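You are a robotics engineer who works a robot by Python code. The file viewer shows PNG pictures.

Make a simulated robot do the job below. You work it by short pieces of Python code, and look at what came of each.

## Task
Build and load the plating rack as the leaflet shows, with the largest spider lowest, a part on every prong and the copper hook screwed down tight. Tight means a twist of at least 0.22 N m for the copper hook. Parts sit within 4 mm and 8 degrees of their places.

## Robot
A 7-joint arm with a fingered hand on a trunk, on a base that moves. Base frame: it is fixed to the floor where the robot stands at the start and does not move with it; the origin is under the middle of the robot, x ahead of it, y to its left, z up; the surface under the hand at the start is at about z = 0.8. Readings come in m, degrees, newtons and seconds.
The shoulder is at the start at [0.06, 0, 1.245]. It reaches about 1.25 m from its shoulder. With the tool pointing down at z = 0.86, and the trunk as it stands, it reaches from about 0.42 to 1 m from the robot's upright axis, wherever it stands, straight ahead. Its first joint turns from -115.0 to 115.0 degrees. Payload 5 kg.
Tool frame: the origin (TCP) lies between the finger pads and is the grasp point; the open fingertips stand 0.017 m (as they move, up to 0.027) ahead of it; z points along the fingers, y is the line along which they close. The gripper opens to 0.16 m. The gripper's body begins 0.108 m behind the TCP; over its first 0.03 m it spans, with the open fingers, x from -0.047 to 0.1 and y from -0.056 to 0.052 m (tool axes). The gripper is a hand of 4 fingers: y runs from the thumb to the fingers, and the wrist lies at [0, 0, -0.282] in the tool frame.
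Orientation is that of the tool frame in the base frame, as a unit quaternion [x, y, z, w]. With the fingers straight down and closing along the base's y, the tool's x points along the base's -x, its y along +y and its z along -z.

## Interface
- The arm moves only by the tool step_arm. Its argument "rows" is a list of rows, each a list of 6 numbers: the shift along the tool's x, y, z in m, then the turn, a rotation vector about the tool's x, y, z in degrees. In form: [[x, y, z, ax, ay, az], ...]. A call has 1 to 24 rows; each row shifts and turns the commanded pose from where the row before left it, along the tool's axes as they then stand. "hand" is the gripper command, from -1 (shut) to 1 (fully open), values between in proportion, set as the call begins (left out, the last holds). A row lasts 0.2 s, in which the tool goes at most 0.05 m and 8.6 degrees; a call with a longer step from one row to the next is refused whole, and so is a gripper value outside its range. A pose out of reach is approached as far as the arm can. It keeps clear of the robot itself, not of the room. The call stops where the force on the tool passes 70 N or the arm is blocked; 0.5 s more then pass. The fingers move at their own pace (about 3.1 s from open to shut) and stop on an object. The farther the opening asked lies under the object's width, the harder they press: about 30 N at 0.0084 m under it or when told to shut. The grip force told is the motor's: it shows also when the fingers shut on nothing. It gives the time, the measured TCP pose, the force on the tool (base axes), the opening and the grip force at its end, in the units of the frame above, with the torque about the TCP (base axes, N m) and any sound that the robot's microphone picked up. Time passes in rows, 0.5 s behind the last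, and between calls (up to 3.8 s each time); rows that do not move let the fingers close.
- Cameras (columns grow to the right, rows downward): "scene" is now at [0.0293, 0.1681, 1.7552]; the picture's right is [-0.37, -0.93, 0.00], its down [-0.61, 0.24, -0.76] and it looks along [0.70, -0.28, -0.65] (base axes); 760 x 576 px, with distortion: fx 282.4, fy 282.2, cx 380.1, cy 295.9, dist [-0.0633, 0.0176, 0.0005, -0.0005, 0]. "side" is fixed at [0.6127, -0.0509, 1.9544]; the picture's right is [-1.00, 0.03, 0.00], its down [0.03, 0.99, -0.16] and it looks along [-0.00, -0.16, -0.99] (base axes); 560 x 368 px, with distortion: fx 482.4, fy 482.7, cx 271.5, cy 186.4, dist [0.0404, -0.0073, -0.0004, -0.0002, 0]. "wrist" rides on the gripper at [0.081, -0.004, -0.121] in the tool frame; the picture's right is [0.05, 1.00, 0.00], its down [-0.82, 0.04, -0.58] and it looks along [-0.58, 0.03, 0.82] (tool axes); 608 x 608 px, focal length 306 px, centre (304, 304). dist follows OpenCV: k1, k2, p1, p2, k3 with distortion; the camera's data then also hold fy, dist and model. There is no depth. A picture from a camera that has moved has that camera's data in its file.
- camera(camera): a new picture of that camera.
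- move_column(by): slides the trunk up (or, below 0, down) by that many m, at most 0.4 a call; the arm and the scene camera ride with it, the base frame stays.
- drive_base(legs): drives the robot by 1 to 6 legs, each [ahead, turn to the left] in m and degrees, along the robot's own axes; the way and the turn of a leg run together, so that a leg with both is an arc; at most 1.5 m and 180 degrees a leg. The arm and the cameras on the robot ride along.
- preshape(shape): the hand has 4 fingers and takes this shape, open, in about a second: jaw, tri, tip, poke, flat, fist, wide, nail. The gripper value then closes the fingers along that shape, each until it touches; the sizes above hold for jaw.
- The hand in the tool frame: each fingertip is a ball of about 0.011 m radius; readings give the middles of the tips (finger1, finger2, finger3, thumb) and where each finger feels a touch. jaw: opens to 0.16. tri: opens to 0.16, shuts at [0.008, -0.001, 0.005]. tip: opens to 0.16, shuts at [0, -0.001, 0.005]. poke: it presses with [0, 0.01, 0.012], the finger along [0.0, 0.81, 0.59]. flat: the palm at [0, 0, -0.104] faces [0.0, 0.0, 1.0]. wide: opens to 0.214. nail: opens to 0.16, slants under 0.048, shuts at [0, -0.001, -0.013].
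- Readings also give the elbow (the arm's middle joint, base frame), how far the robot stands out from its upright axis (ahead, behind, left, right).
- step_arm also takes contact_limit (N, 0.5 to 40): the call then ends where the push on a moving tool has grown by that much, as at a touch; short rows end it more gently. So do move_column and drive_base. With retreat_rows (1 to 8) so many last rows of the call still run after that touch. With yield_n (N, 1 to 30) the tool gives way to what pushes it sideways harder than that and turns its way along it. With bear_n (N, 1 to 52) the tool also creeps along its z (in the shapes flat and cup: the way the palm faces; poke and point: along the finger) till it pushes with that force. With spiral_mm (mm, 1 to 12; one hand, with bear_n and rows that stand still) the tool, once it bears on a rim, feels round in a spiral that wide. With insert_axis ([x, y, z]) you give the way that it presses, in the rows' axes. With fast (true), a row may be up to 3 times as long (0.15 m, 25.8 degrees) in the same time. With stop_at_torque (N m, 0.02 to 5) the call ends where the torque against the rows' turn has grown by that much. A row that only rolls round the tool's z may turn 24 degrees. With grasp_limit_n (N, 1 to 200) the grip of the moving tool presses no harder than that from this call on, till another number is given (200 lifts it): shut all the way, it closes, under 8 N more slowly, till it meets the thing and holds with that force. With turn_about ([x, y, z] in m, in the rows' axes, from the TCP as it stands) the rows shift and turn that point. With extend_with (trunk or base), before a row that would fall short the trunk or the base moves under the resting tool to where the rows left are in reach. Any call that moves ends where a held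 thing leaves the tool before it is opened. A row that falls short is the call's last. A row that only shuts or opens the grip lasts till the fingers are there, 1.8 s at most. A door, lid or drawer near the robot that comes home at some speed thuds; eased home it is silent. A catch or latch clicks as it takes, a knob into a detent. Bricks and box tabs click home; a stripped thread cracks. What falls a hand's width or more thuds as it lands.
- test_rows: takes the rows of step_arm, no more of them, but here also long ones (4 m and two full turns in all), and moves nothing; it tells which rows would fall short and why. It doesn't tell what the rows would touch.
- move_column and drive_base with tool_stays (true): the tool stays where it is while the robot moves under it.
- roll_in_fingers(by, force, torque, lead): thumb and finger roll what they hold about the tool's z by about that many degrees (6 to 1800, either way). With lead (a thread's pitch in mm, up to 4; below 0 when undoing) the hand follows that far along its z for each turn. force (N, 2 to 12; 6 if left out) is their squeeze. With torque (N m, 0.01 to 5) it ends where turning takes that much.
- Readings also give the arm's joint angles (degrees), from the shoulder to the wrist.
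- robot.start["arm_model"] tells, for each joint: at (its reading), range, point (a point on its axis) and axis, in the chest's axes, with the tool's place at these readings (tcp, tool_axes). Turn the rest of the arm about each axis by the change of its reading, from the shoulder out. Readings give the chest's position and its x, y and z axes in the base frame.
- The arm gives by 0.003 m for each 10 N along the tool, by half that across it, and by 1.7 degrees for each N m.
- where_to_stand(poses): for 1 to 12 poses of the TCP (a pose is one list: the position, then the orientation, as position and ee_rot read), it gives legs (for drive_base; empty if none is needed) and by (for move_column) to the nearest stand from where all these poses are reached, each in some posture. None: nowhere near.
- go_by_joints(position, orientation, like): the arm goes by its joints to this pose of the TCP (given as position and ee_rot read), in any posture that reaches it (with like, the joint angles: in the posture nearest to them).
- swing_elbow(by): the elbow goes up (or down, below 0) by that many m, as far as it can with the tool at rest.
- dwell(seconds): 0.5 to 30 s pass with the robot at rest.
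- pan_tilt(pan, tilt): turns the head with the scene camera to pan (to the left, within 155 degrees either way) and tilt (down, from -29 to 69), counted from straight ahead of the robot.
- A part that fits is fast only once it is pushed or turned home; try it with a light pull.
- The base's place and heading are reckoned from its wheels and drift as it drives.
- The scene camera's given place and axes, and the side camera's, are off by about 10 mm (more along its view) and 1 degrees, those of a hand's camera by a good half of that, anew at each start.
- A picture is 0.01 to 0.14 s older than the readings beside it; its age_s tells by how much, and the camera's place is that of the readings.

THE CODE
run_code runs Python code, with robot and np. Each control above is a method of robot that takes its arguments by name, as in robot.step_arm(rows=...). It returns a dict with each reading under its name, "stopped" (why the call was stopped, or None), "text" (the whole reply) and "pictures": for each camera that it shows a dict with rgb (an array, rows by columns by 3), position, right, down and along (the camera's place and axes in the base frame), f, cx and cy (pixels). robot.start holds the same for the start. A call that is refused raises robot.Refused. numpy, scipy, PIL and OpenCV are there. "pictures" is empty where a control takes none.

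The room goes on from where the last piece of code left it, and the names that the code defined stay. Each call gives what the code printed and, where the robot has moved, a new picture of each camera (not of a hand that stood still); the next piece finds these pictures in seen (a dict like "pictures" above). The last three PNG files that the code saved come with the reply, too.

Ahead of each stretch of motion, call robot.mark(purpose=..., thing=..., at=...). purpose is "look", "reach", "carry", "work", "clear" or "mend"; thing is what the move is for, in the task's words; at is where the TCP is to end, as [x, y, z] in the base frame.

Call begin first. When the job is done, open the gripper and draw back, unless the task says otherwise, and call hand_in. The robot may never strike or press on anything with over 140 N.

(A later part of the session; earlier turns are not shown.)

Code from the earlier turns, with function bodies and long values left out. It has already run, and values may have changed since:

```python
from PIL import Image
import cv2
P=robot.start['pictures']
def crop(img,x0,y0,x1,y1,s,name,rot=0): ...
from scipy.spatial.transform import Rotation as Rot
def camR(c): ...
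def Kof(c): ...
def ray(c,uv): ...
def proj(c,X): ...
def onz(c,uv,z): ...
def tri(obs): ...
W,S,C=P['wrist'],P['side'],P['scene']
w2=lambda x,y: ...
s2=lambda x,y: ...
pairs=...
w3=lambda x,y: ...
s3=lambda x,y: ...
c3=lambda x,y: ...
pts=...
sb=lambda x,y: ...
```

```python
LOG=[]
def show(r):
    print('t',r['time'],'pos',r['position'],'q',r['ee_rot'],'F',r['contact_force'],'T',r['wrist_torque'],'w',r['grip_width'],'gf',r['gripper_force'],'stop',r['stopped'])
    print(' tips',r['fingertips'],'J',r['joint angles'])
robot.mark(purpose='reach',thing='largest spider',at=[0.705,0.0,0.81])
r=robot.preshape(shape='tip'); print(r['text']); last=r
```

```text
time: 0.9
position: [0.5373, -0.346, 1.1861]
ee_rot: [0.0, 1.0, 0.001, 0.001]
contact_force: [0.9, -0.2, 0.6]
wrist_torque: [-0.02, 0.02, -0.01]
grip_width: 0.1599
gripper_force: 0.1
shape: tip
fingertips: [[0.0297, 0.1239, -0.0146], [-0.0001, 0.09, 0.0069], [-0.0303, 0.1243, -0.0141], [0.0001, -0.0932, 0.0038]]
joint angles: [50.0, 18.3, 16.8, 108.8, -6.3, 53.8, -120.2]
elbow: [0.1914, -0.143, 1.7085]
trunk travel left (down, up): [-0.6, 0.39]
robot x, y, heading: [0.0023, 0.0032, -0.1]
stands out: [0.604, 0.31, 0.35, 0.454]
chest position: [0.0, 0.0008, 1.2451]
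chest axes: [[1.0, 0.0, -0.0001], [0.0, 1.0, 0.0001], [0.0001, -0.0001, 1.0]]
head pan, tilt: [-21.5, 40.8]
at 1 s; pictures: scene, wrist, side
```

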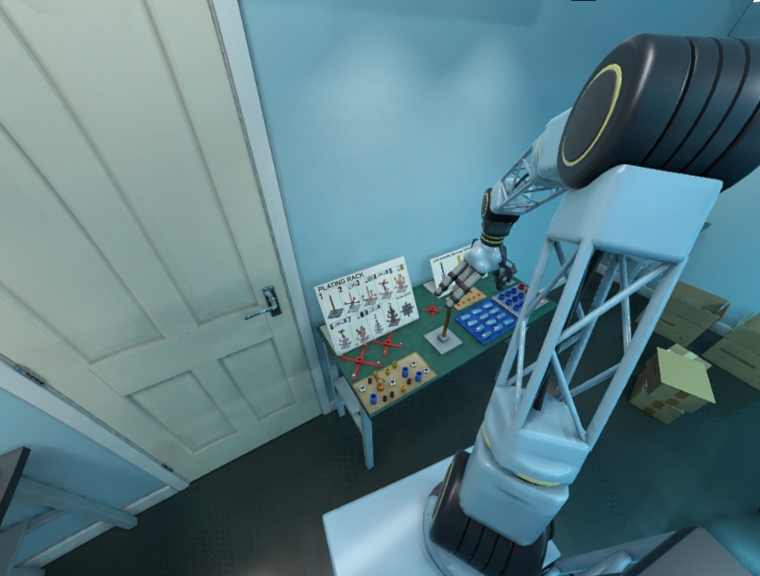

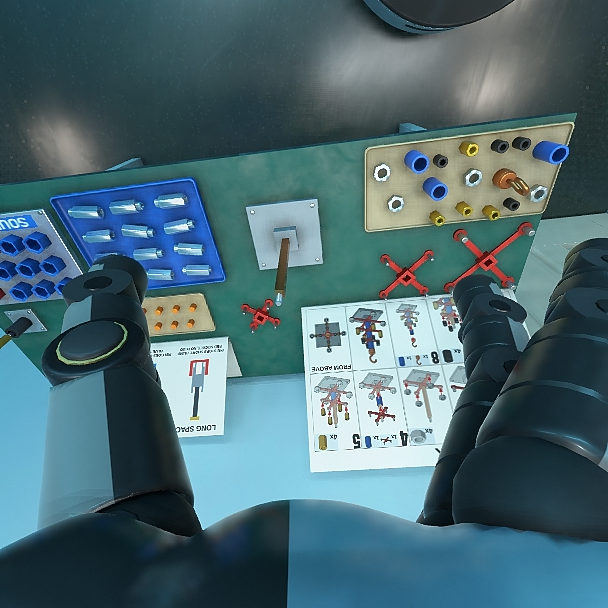

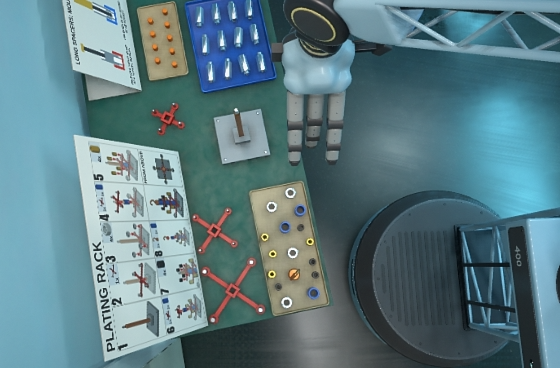

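```python
import pickle
from scipy.spatial.transform import Slerp
def HR(psi,tilt=0,roll=0):
    # psi: azimuth of tool -x; tilt: fingers point forward; roll: lifts the finger side
    R0=Rot.from_matrix(np.array([[-1,0,0],[0,1,0],[0,0,-1.]]).T)
    return Rot.from_euler('z',psi,degrees=True)*Rot.from_euler('x',roll,degrees=True)*Rot.from_euler('y',-tilt,degrees=True)*R0
print(HR(0,30,5).as_matrix())
def pose(r=None):
    r=r or last
    return np.array(r['position'],float),Rot.from_quat(r['ee_rot'])
def rows_from(p0,R0,ps,Rs):
    rows=[];p,R=p0,R0
    for q,Q in zip(ps,Rs):
        d=R.inv().apply(q-p); a=(R.inv()*Q).as_rotvec(degrees=True)
        rows.append([float(x) for x in (*d,*a)]); p,R=q,Q
    return rows
def path(wps,v=0.04,w=7.5,blend=0.04,start=None,ease=True):
    """wps: list of (pos,Rot). Blended polyline, eased; gives poses per row"""
    p0,R0=start or pose()
    Pp=[p0]+[np.array(x[0],float) for x in wps]; Rr=[R0]+[x[1] for x in wps]
    # dense samples by cost
    cs=[max(np.linalg.norm(Pp[i+1]-Pp[i])/v,np.degrees((Rr[i].inv()*Rr[i+1]).magnitude())/w,1e-4) for i in range(len(wps))]
    T=np.r_[0,np.cumsum(cs)]
    sl=Slerp(T,Rot.concatenate(Rr))
    def lin(t): return np.array([np.interp(t,T,[p[k] for p in Pp]) for k in range(3)])
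    def pos(t):
        for i in range(1,len(Pp)-1):
            la=np.linalg.norm(Pp[i]-Pp[i-1]); lb=np.linalg.norm(Pp[i+1]-Pp[i])
            if la<1e-6 or lb<1e-6: continue
            b=min(blend,la*.45,lb*.45)
            ta=T[i]-cs[i-1]*b/la; tb=T[i]+cs[i]*b/lb
            if ta<t<tb:
                u=(t-ta)/(tb-ta); return (1-u)**2*lin(ta)+2*u*(1-u)*Pp[i]+u*u*lin(tb)
        return lin(t)
    tot=T[-1]
    for n in range(max(1,int(np.ceil(tot))),200):
        wts=np.ones(n)
        if ease and n>=4: wts[0]=.5;wts[-1]=.35;wts[-2]=.75
        elif ease and n>=2: wts[-1]=.6
        if tot/wts.sum()>1.0001: continue
        ts=np.clip(np.cumsum(wts)/wts.sum()*tot,0,tot)
        ps=[pos(t) for t in ts]; Rs=[sl(t) for t in ts]
        rows=rows_from(p0,R0,ps,Rs)
        a=np.array(rows)
        if np.linalg.norm(a[:,:3],axis=1).max()<0.0495 and np.linalg.norm(a[:,3:],axis=1).max()<8.5: break
    return rows,ps,Rs
def hand_of(w): return float(np.clip(w/0.08-1,-1,1))
def step(rows,**k):
    global last
    for i in range(0,len(rows),24):
        last=robot.step_arm(rows=rows[i:i+24],**k)
        if last['stopped']: break
    return last
def go(wps,width=None,v=0.04,w=7.5,blend=0.04,quiet=False,**k):
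    rows,ps,Rs=path(wps,v,w,blend)
    if width is not None: k['hand']=hand_of(width)
    r=step(rows,**k)
    p,R=pose()
    if not quiet:
        show(r); print(' rows',len(rows),'err mm',np.round((p-ps[-1])*1e3,1),'deg',np.round((R*Rs[-1].inv()).as_rotvec(degrees=True),2))
    return r
PICS={}
def snap(name,cams=('wrist',)):
    for cn in cams:
        r=robot.camera(camera=cn)
        c=dict(r['pictures'][cn]); c['tcp']=np.array(last['position']); c['q']=np.array(last['ee_rot']); c['tips']=np.array(last['fingertips']); c['w']=last['grip_width']
        PICS[name+('' if cn=='wrist' else '_'+cn)]=c
    return PICS.get(name)
for cn in ('wrist','side','scene'):
    c=dict(seen[cn]); c['tcp']=np.array(last['position']); c['q']=np.array(last['ee_rot']); c['tips']=np.array(last['fingertips']); c['w']=last['grip_width']
    PICS['s0'+('' if cn=='wrist' else '_'+cn)]=c
rows,ps,Rs=path([((0.60,-0.15,1.07),HR(25,15,2)),((0.69,-0.02,0.90),HR(55,31,5)),((0.706,0.003,0.815),HR(55,31,5))])
print(len(rows)); print(robot.test_rows(rows=rows)['text'])
crop(seen['side']['rgb'],260,20,400,180,6,'a.png')
crop(seen['scene']['rgb'],420,220,530,320,9,'b.png')
crop(seen['wrist']['rgb'],370,200,560,330,7,'c.png')
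```

```text
[[-0.866   0.      0.5   ]
 [ 0.0436  0.9962  0.0755]
 [-0.4981  0.0872 -0.8627]]
16
every row is in reach
fingertips at the last pose, as now bent (base frame): [[0.585, 0.047, 0.823], [0.633, 0.058, 0.817], [0.616, 0.088, 0.854], [0.782, -0.048, 0.804]]
at 1 s; pictures: scene, wrist, side, a.png, b.png, c.png
```

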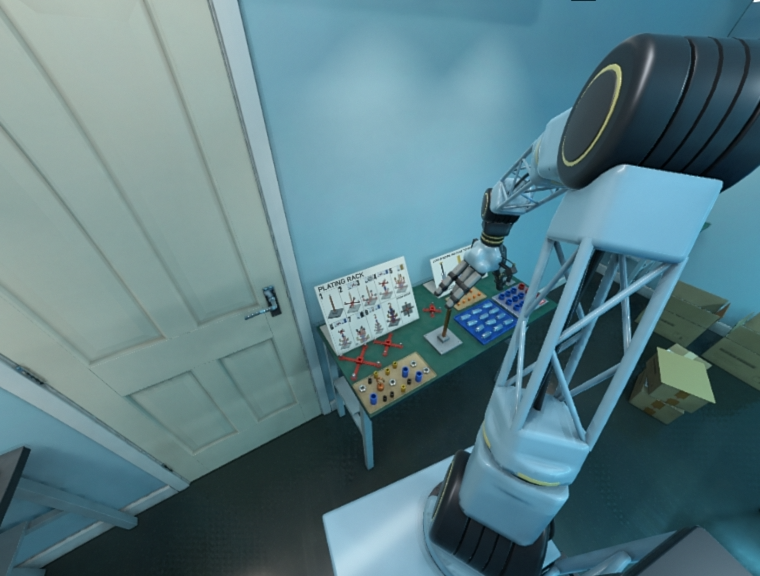

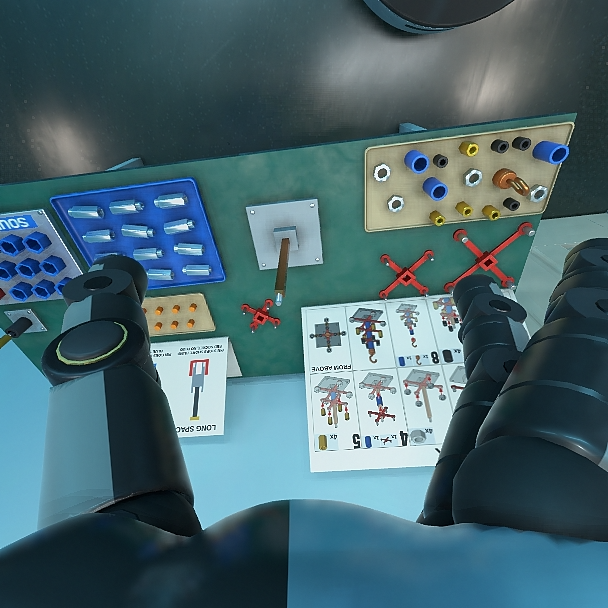

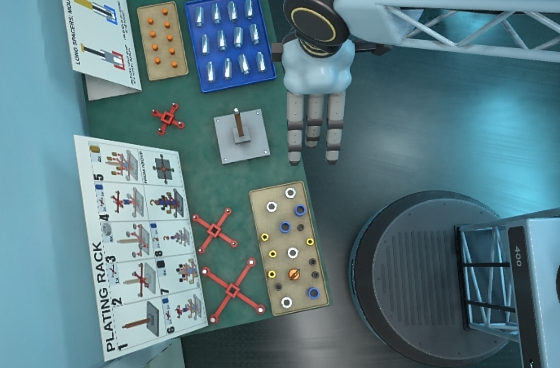

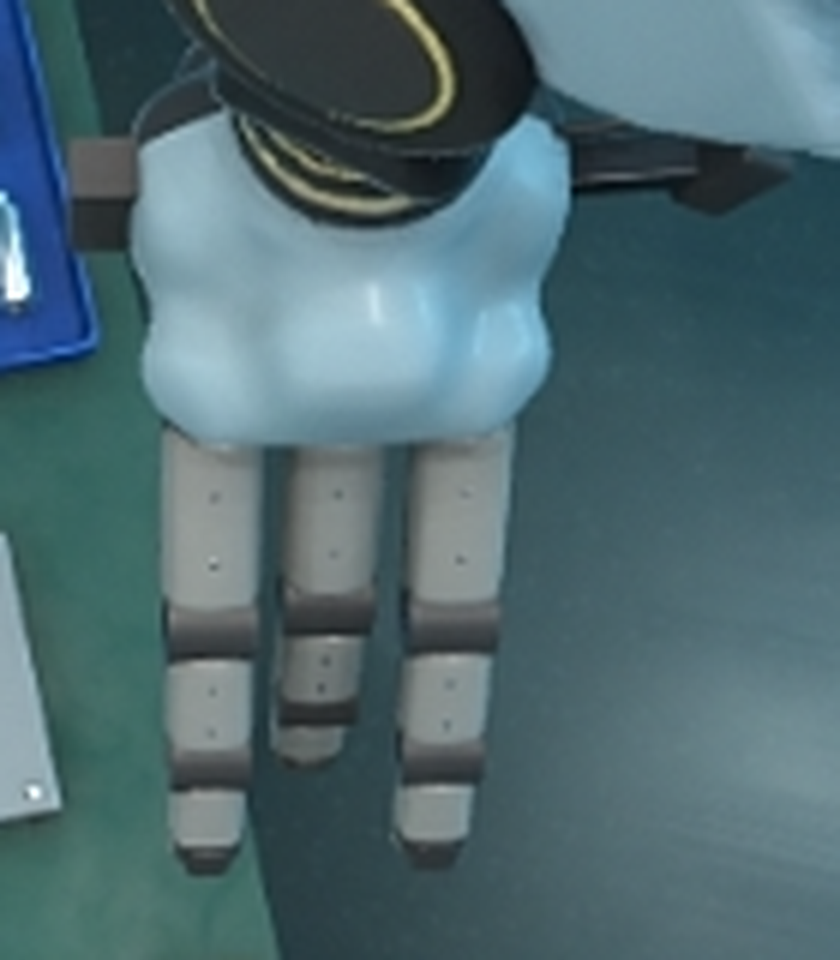

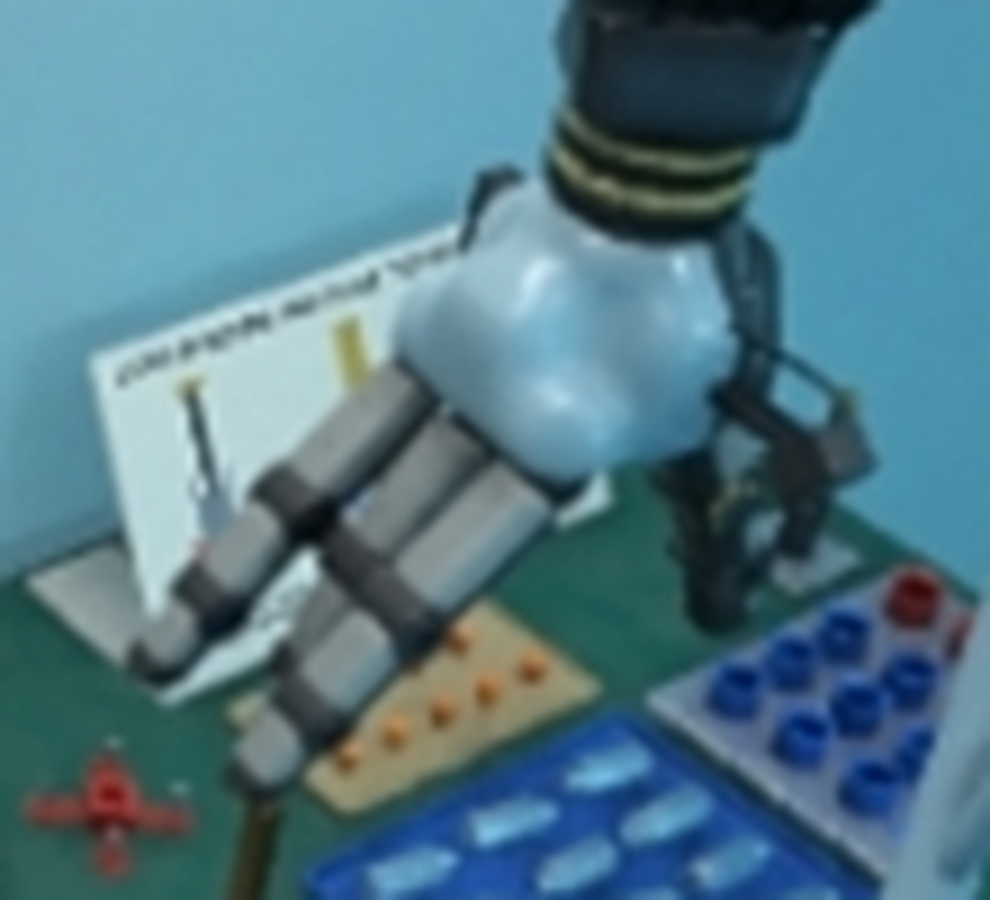

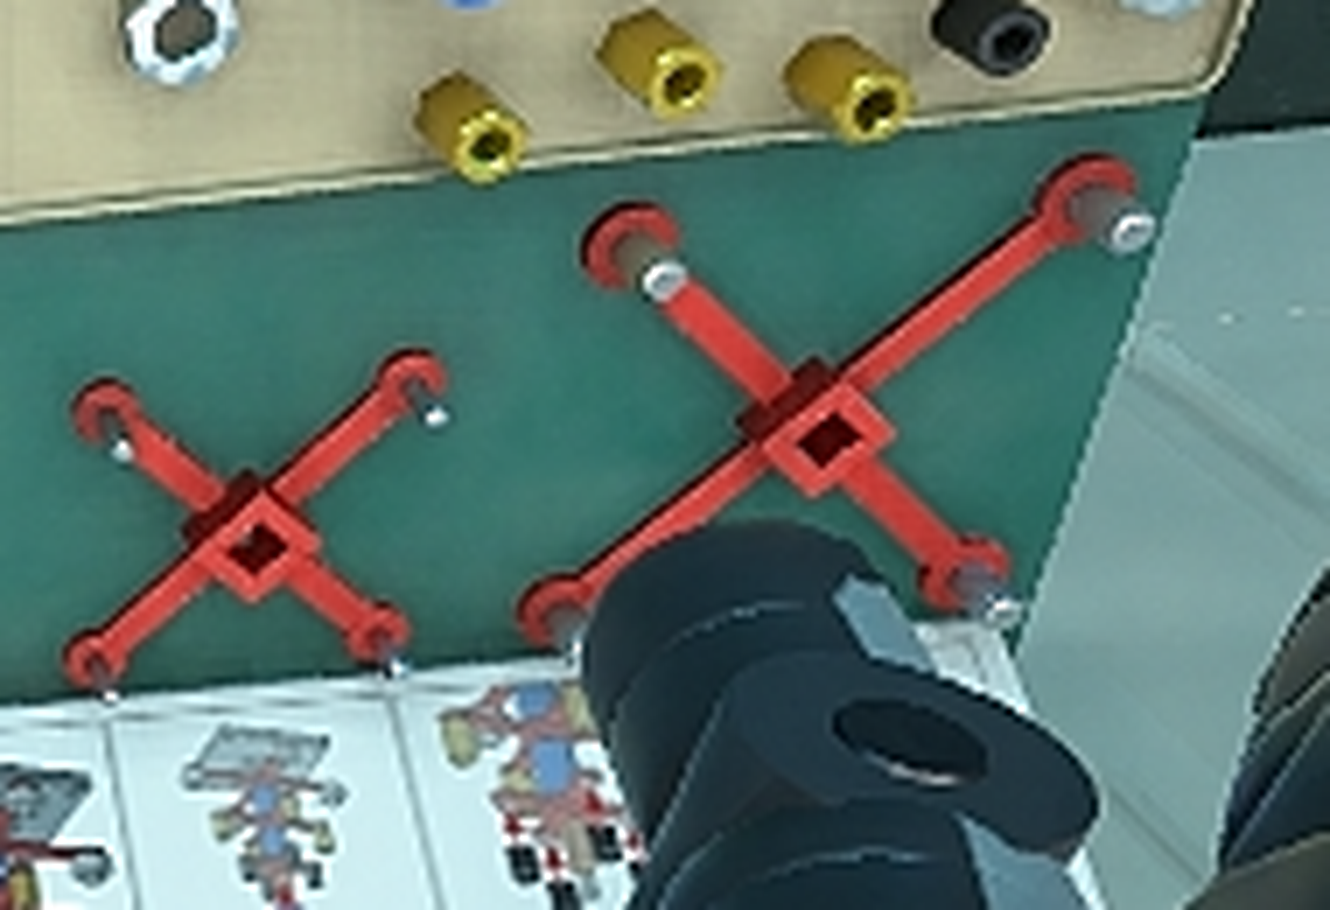

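```python
X,e=tri([(PICS['s0_side'],(273,51)),(PICS['s0_scene'],(475,241))]); p,R=pose(); print('box in tool',R.inv().apply(X-p),e)
go([((0.585,-0.21,1.04),HR(20,10,2))],width=0.10)
snap('a1',('wrist','side'))
go([((0.675,-0.035,0.91),HR(55,31,5))],width=0.05)
snap('a2',('wrist','side'))
Image.fromarray(PICS['a1']['rgb']).resize((1216,1216),Image.LANCZOS).save('a.png')
Image.fromarray(PICS['a2']['rgb']).resize((1216,1216),Image.LANCZOS).save('b.png')
print(last['text'])
```

```text
box in tool [-0.0623  0.0036 -0.1567] [array([ 2.8, -6. ]), array([-3. ,  0.8])]
t 2.8 pos [0.5843, -0.2104, 1.0393] q [-0.171, 0.981, 0.03, 0.084] F [0.0, 0.1, 0.8] T [0.01, 0.0, 0.02] w 0.0982 gf 0.1 stop None
 tips [[0.0306, 0.1222, -0.0132], [-0.0001, 0.0592, 0.0067], [-0.0305, 0.1212, -0.0127], [-0.0008, -0.0638, 0.0038]] J [46.8, 26.8, 24.7, 122.3, -5.5, 27.4, -130.1]
 rows 7 err mm [-0.7 -0.4 -0.7] deg [-0.22 -0.18 -0.07]
t 5.0 pos [0.674, -0.0356, 0.9134] q [-0.431, 0.861, 0.163, 0.215] F [0.8, -0.1, 0.4] T [0.03, 0.01, -0.01] w 0.0504 gf 0.1 stop None
 tips [[0.0307, 0.1248, -0.0155], [0.0003, 0.0344, 0.0057], [-0.0299, 0.1252, -0.0155], [-0.0005, -0.0379, 0.0038]] J [52.6, 55.8, 44.8, 116.3, -15.3, 16.5, -152.5]
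 rows 8 err mm [-1.  -0.6  3.4] deg [ 0.17  0.46 -0.29]
time: 5.0
position: [0.674, -0.0356, 0.9134]
ee_rot: [-0.431, 0.861, 0.163, 0.215]
contact_force: [0.8, -0.1, 0.4]
wrist_torque: [0.03, 0.01, -0.01]
grip_width: 0.0504
gripper_force: 0.1
shape: tip
fingertips: [[0.0307, 0.1248, -0.0155], [0.0003, 0.0344, 0.0057], [-0.0299, 0.1252, -0.0155], [-0.0005, -0.0379, 0.0038]]
joint angles: [52.6, 55.8, 44.8, 116.3, -15.3, 16.5, -152.5]
elbow: [0.3456, -0.3251, 1.5]
joints allow a turn about the tool's z of: [360.0, -60.0]
trunk travel left (down, up): [-0.6, 0.39]
robot x, y, heading: [0.0023, 0.0032, -0.1]
stands out: [0.742, 0.31, 0.35, 0.417]
chest position: [-0.0001, 0.0005, 1.2456]
chest axes: [[1.0, 0.0, 0.0], [0.0, 1.0, 0.0003], [0.0, -0.0003, 1.0]]
head pan, tilt: [-21.5, 40.8]
at 5 s; pictures: scene, wrist, side, a.png, b.png
```

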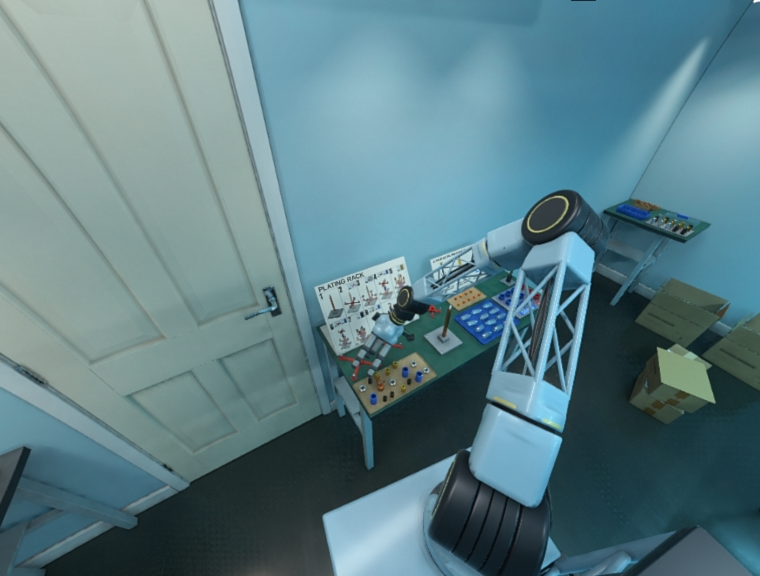

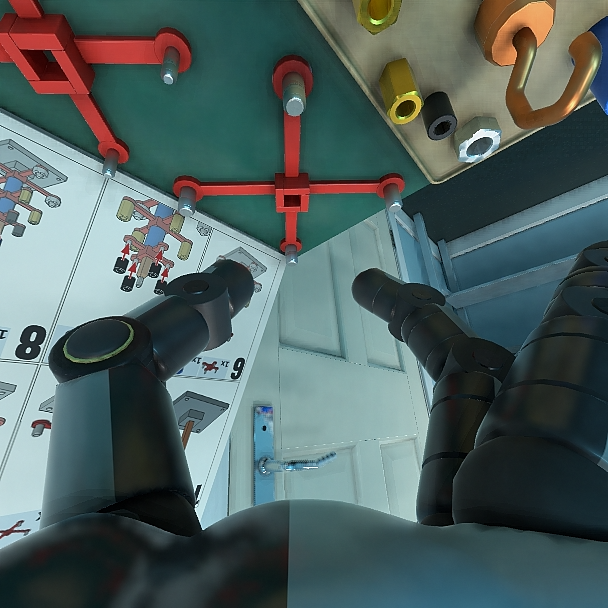

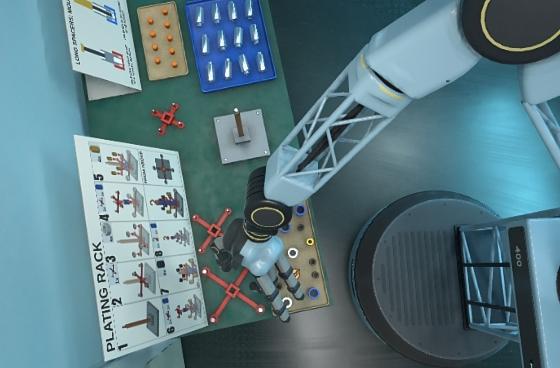

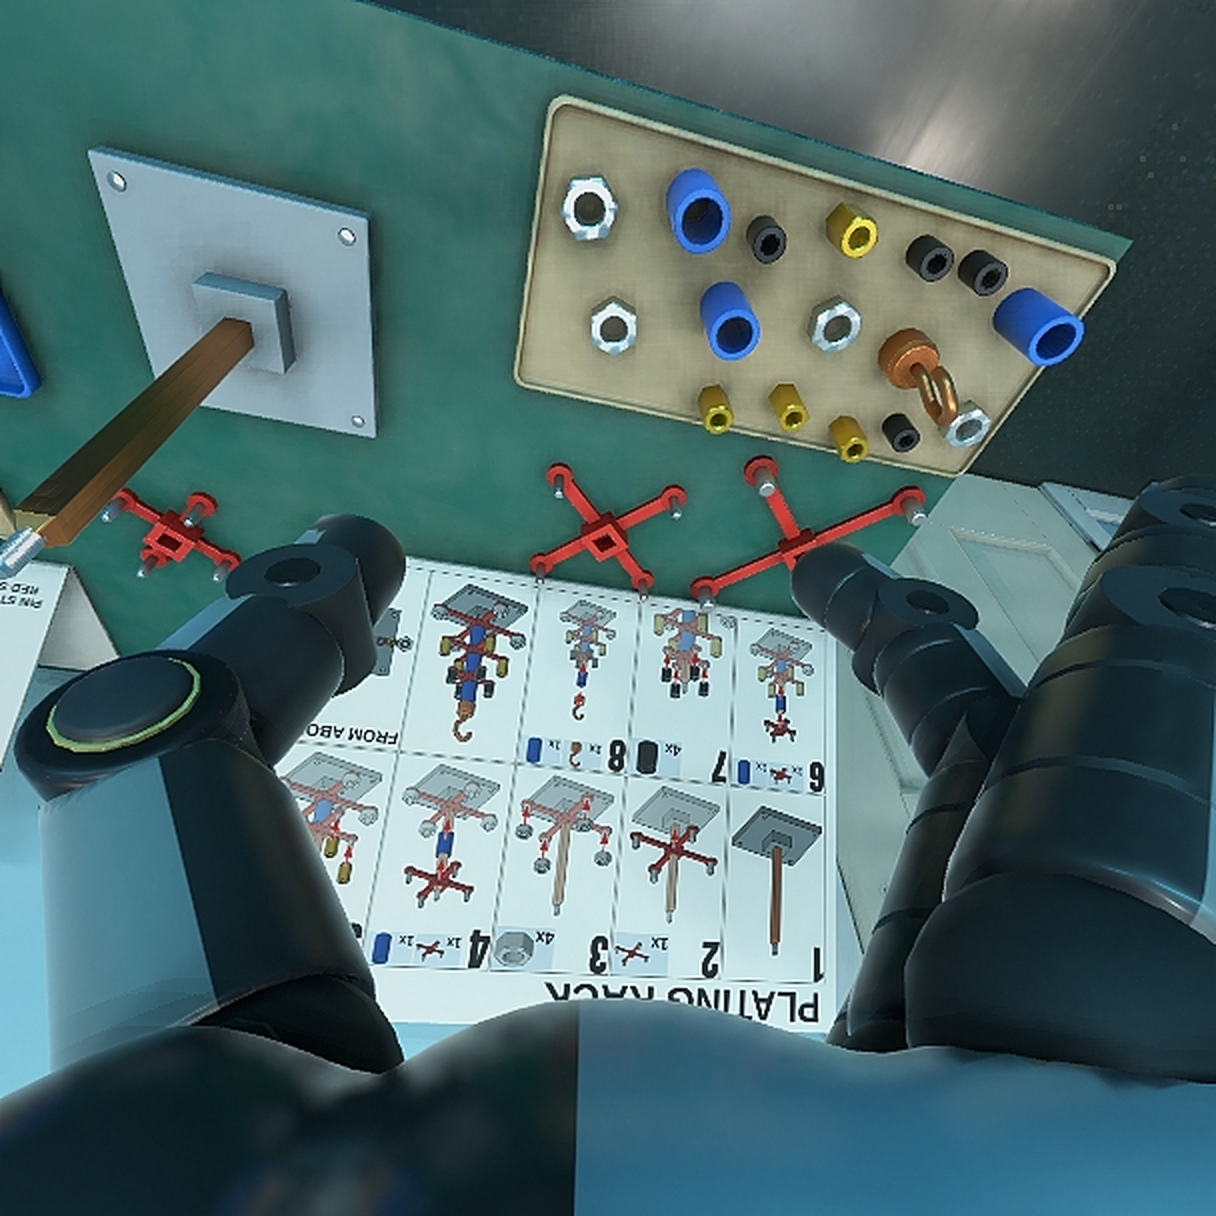

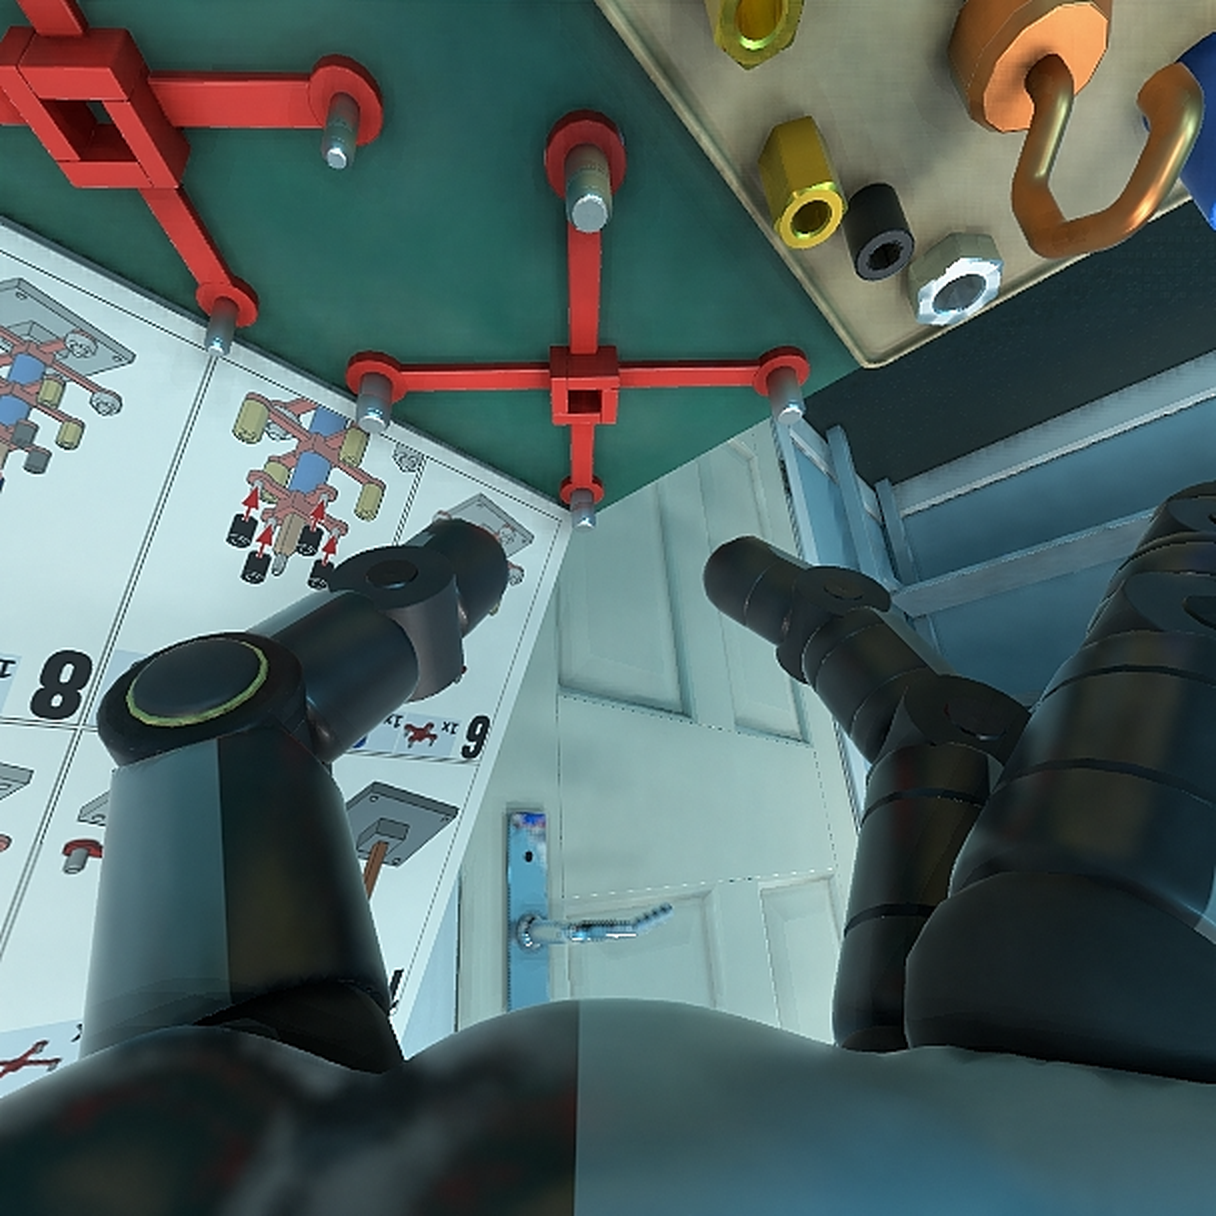

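```python
r=robot.camera(camera='wrist'); print(r.keys()); print(r['text'])
for k in ('s0','a1','a2'):
    c=PICS[k]; R=Rot.from_quat(c['q'])
    print(k,R.inv().apply(c['position']-c['tcp']),(R.inv()*Rot.from_matrix(camR(c))).as_rotvec(degrees=True),c['position'],c['age_s'])
c=r['pictures']['wrist'];print(c['position'],seen['wrist']['position'])
print(last['pictures'].keys())
```

```text
dict_keys(['stopped', 'text', 'taken', 'pictures'])
taken
s0 [ 0.0815 -0.0038 -0.123 ] [-28.148  -26.7104  83.9533] [ 0.4556 -0.35    1.3089] 0.081
a1 [ 0.0805 -0.0049 -0.1236] [-28.1265 -26.5052  84.0949] [ 0.4922 -0.2525  1.1467] 0.085
a2 [ 0.0814 -0.005  -0.1215] [-28.21   -26.8071  83.9747] [ 0.6065 -0.1498  0.9751] 0.072
[ 0.6065 -0.1498  0.9751] [ 0.6065 -0.1498  0.9751]
dict_keys([])
at 5 s; pictures: none, as the robot has not moved
```

```python
from scipy.optimize import least_squares
OBS={} # (pic,pt)->uv (continuous px: index+0.5)
def add(pic,d,f):
    for k,uv in d.items(): OBS[(pic,k)]=np.array(f(*uv),float)
h2=lambda x,y:(x/2,y/2)
add('a1',dict(scr_fr=(117,181),scr_fl=(347,236),scr_bl=(358,421),pl_fr=(88,151),pl_fl=(368,218),pl_bl=(376,437),nut1=(589,207),nut2=(613,328),nut3=(835,327),nut4=(967,426),
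 sp1=(701,223),sp2=(734,335),sp3=(1055,341),br1=(858,237),br2=(717,418),br3=(791,415),br4=(852,448),bk1=(769,243),bk2=(934,262),bk3=(987,277),bk4=(904,438),
 mid=(606,543),small=(166,543),lp1=(767,488),lp2=(918,517),mp1=(560,493),mp2=(676,514),boss_fl=(275,300),boss_bl=(284,374),boss_fr=(192,283)),h2)
add('a2',dict(br4=(811,214),bk4=(884,257),nut4=(960,293),large=(584,402),lp1=(589,212),lp2=(792,411),lp3=(583,523),lp4=(374,423),mid=(94,129),mp2=(337,157),mp3=(217,348)),h2)
add('s0',dict(large=(829,437),lp1=(665,281),lp2=(1131,231),lp3=(1001,609),mid=(257,546),mp1=(122,449),mp2=(435,414)),lambda x,y:(370+x/7,200+y/7))
add('s0',{k:v[0] for k,v in pairs.items() if k!='mid'},lambda x,y:(350+x/6,100+y/6))
add('s0',dict(stud=(549,866),pl_fl=(822,132),pl_fr=(321,191),pl_bl=(862,583),pl_br=(422,630),scr_fr=(368,224),scr_fl=(786,176),scr_bl=(823,553),scr_br=(447,593),boss_fl=(671,347),boss_fr=(516,363),small=(423,970),sm1=(476,901),sm2=(528,1031),sm3=(368,1062),sm4=(309,935)),lambda x,y:(200+x/7,180+y/7))
add('s0_side',{**{k:v[1] for k,v in pairs.items()},'large':(367,843),'lp1':(499,645),'lp2':(563,979),'lp3':(229,1049),'lp4':(171,711),'mp1':(333,283),'mp2':(373,514),'mp3':(142,562)},lambda x,y:(180+x/7,170+y/7))
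add('s0_side',dict(stud=(1056,660),pl_fl=(1261,928),pl_fr=(1205,653),pl_bl=(976,984),pl_br=(922,708),scr_fl=(1233,912),scr_fr=(1186,679),scr_bl=(993,957),scr_br=(948,723),boss_fl=(1141,842),small=(643,706),sm1=(718,737),sm2=(598,776),sm3=(561,664),sm4=(682,625)),lambda x,y:(60+x/6,y/6))
CAL={'wrist':np.zeros(6),'side':np.zeros(6),'scene':np.zeros(6)}; DP={}
def kind(name): return 'side' if name.endswith('_side') else 'scene' if name.endswith('_scene') else 'wrist'
def corr(c,x,dp=None):
    R=camR(c); p=c['position']+R@x[:3]; R=R@Rot.from_rotvec(x[3:6]).as_matrix()
    if dp is not None: p=p+dp[:3]; R=Rot.from_rotvec(dp[3:]).as_matrix()@R
    d=dict(c); d['position']=p; d['right'],d['down'],d['along']=R.T; return d
def cam(name): return corr(PICS[name],CAL[kind(name)],DP.get(name))
def BA(verbose=True):
    names=sorted({k for _,k in OBS if sum(1 for (p,kk) in OBS if kk==k)>1}); pics=sorted({p for p,_ in OBS}); wp=[p for p in pics if kind(p)=='wrist']
    X0=np.array([tri([(cam(p),uv) for (p,kk),uv in OBS.items() if kk==k])[0] for k in names])
    idx={p:[(names.index(k),uv) for (pp,k),uv in OBS.items() if pp==p and k in names] for p in pics}
    def f(x,det=False):
        cal={'wrist':x[:6],'side':x[6:12]}; dp={p:x[12+6*i:18+6*i] for i,p in enumerate(wp)}; X=x[12+6*len(wp):].reshape(-1,3)
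        res=[x[:3]/0.005,x[3:6]/0.01,x[6:9]/0.01,x[9:12]/0.017]
        for p in wp: res+= [dp[p][:3]/0.0004,dp[p][3:]/0.001]
        D={}
        for p in pics:
            c=corr(PICS[p],cal[kind(p)],dp.get(p)); e=proj(c,X[[i for i,_ in idx[p]]]).reshape(-1,2)-np.array([u for _,u in idx[p]]); res.append(e.ravel()/0.4); D[p]=e
        return D if det else np.concatenate(res)
    s=least_squares(f,np.r_[CAL['wrist'],CAL['side'],np.zeros(6*len(wp)),X0.ravel()],loss='soft_l1',x_scale=0.001)
    x=s.x; CAL['wrist']=x[:6];CAL['side']=x[6:12]
    for i,p in enumerate(wp): DP[p]=x[12+6*i:18+6*i]
    cov=np.linalg.inv(s.jac.T@s.jac)
    print('wrist',x[:3]*1e3,np.degrees(x[3:6]),'sd',np.sqrt(np.diag(cov))[:3]*1e3,np.degrees(np.sqrt(np.diag(cov))[3:6])); print('side',x[6:9]*1e3,np.degrees(x[9:12]))
    for p,e in f(x,True).items(): print(p,'rms',np.sqrt((e**2).mean()).round(2),[(names[idx[p][i][0]],e[i].round(1)) for i in range(len(e)) if abs(e[i]).max()>1.0], DP.get(p,np.zeros(6))*1e3)
    return dict(zip(names,x[12+6*len(wp):].reshape(-1,3)))
PT=BA()
for k,v in PT.items(): print(k,v)
```

```text
wrist [ 4.31    2.6717 -4.3162] [-0.1337  0.0354 -0.3037] sd [3.5294 4.2991 3.5684] [0.3044 0.3586 0.3444]
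side [-0.0927  0.111  -2.6377] [ 0.12    0.3367 -0.0599]
a1 rms 0.3 [('mid', array([-0.6, -1.1]))] [-0.282   0.3826 -0.0498  1.9378  1.0012  0.1814]
a2 rms 0.15 [] [ 0.1242 -0.1267  0.0718 -0.1093 -0.4139  0.1333]
s0 rms 0.26 [] [ 0.1163 -0.1701 -0.0253 -1.6998 -0.2838 -0.2638]
s0_side rms 0.14 [] [0. 0. 0. 0. 0. 0.]
bk1 [ 0.5348 -0.1378  0.8249]
bk2 [ 0.5104 -0.0578  0.8237]
bk3 [ 0.5052 -0.0282  0.8242]
bk4 [ 0.5917 -0.003   0.8256]
boss_fl [ 0.6492 -0.3498  0.8309]
boss_fr [ 0.6553 -0.3859  0.8323]
br1 [ 0.5153 -0.1043  0.8338]
br2 [ 0.6199 -0.1174  0.8321]
br3 [ 0.6028 -0.0786  0.8315]
br4 [ 0.6055 -0.033   0.8327]
large [0.6976 0.0024 0.817 ]
lp1 [ 0.6529 -0.0608  0.8252]
lp2 [0.6333 0.0469 0.8242]
lp3 [0.7426 0.0662 0.8222]
lp4 [ 0.7605 -0.0416  0.8249]
mid [ 0.7387 -0.1365  0.8157]
mp1 [ 0.7064 -0.1819  0.8257]
mp2 [ 0.6937 -0.1044  0.8244]
mp3 [ 0.7705 -0.0912  0.8245]
nut1 [ 0.5564 -0.2217  0.8158]
nut2 [ 0.6021 -0.1895  0.8178]
nut3 [ 0.5557 -0.0798  0.8175]
nut4 [0.5731 0.0328 0.8175]
pl_bl [ 0.718  -0.2964  0.8138]
pl_br [ 0.7385 -0.4123  0.8147]
pl_fl [ 0.6024 -0.3169  0.8119]
pl_fr [ 0.6228 -0.4329  0.814 ]
scr_bl [ 0.7107 -0.3076  0.8143]
scr_br [ 0.728  -0.4058  0.8132]
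scr_fl [ 0.6133 -0.3247  0.8135]
scr_fr [ 0.6302 -0.4223  0.8146]
sm1 [ 0.8194 -0.398   0.8257]
sm2 [ 0.8677 -0.3832  0.8244]
sm3 [ 0.8834 -0.4311  0.8234]
sm4 [ 0.8341 -0.4457  0.8258]
small [ 0.8503 -0.4149  0.8199]
sp1 [ 0.5368 -0.1766  0.8447]
sp2 [ 0.5724 -0.1382  0.8457]
sp3 [0.5129 0.0119 0.8467]
stud [ 0.6712 -0.3652  1.0131]
at 5 s; pictures: none, as the robot has not moved
```

```python
from PIL import ImageDraw
TC=np.mean([Rot.from_quat(PICS[k]['q']).inv().apply(PICS[k]['position']-PICS[k]['tcp']) for k in ('s0','a1','a2')],0)
RC=Rot.concatenate([Rot.from_quat(PICS[k]['q']).inv()*Rot.from_matrix(camR(PICS[k])) for k in ('s0','a1','a2')]).mean()
print(TC,RC.as_matrix().T)
def toolcam(cal=None):
    c=dict(f=305.6,cx=304.,cy=304.,position=TC.copy()); c['right'],c['down'],c['along']=RC.as_matrix().T
    return corr(c,CAL['wrist'] if cal is None else cal)
def view(name,box,s,out=None,pts=None,lines=None,gamma=1.0,grid=True):
    img=PICS[name]['rgb'] if isinstance(name,str) else name
    x0,y0,x1,y1=[int(v) for v in box]
    if gamma!=1: img=(255*(img/255.)**gamma).astype(np.uint8)
    im=Image.fromarray(img).crop((x0,y0,x1,y1)).resize((int((x1-x0)*s),int((y1-y0)*s)),Image.BICUBIC); d=ImageDraw.Draw(im)
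    for L in (lines or []):
        L=(np.array(L)-[x0,y0])*s; d.line([tuple(p) for p in L],fill=(0,255,0),width=1)
    for p in (pts if pts is not None else []):
        x,y=(np.array(p)-[x0,y0])*s; d.line([(x-5,y),(x+5,y)],fill=(255,0,255)); d.line([(x,y-5),(x,y+5)],fill=(255,0,255))
    if out: im.save(out)
    return im
def sph(c,X,r):
    v=X-c['position']; D=np.linalg.norm(v); v=v/D; a=np.cross(v,[0.3,0.2,1]); a/=np.linalg.norm(a); b=np.cross(v,a); t=np.linspace(0,2*np.pi,40)[:,None]
    return proj(c,X-v*r*r/D+r*np.sqrt(1-r*r/D/D)*(np.cos(t)*a+np.sin(t)*b))
def tipsview(names,out):
    ims=[]
    for n in names:
        tc=toolcam(); T=PICS[n]['tips']
        ims.append(view(n,(60,220,608,340),2.8,lines=[sph(tc,t,0.011) for t in T],pts=proj(tc,T),gamma=0.55))
    Image.fromarray(np.vstack([np.array(i) for i in ims])).save(out)
tipsview(['s0','a1','a2'],'a.png')
view('a2',(160,40,420,280),5,'b.png')
```

```text
[ 0.0811 -0.0046 -0.1227] [[ 0.0526  0.9986 -0.0005]
 [-0.8154  0.0426 -0.5773]
 [-0.5765  0.0308  0.8165]]
at 5 s; pictures: a.png, b.png
```

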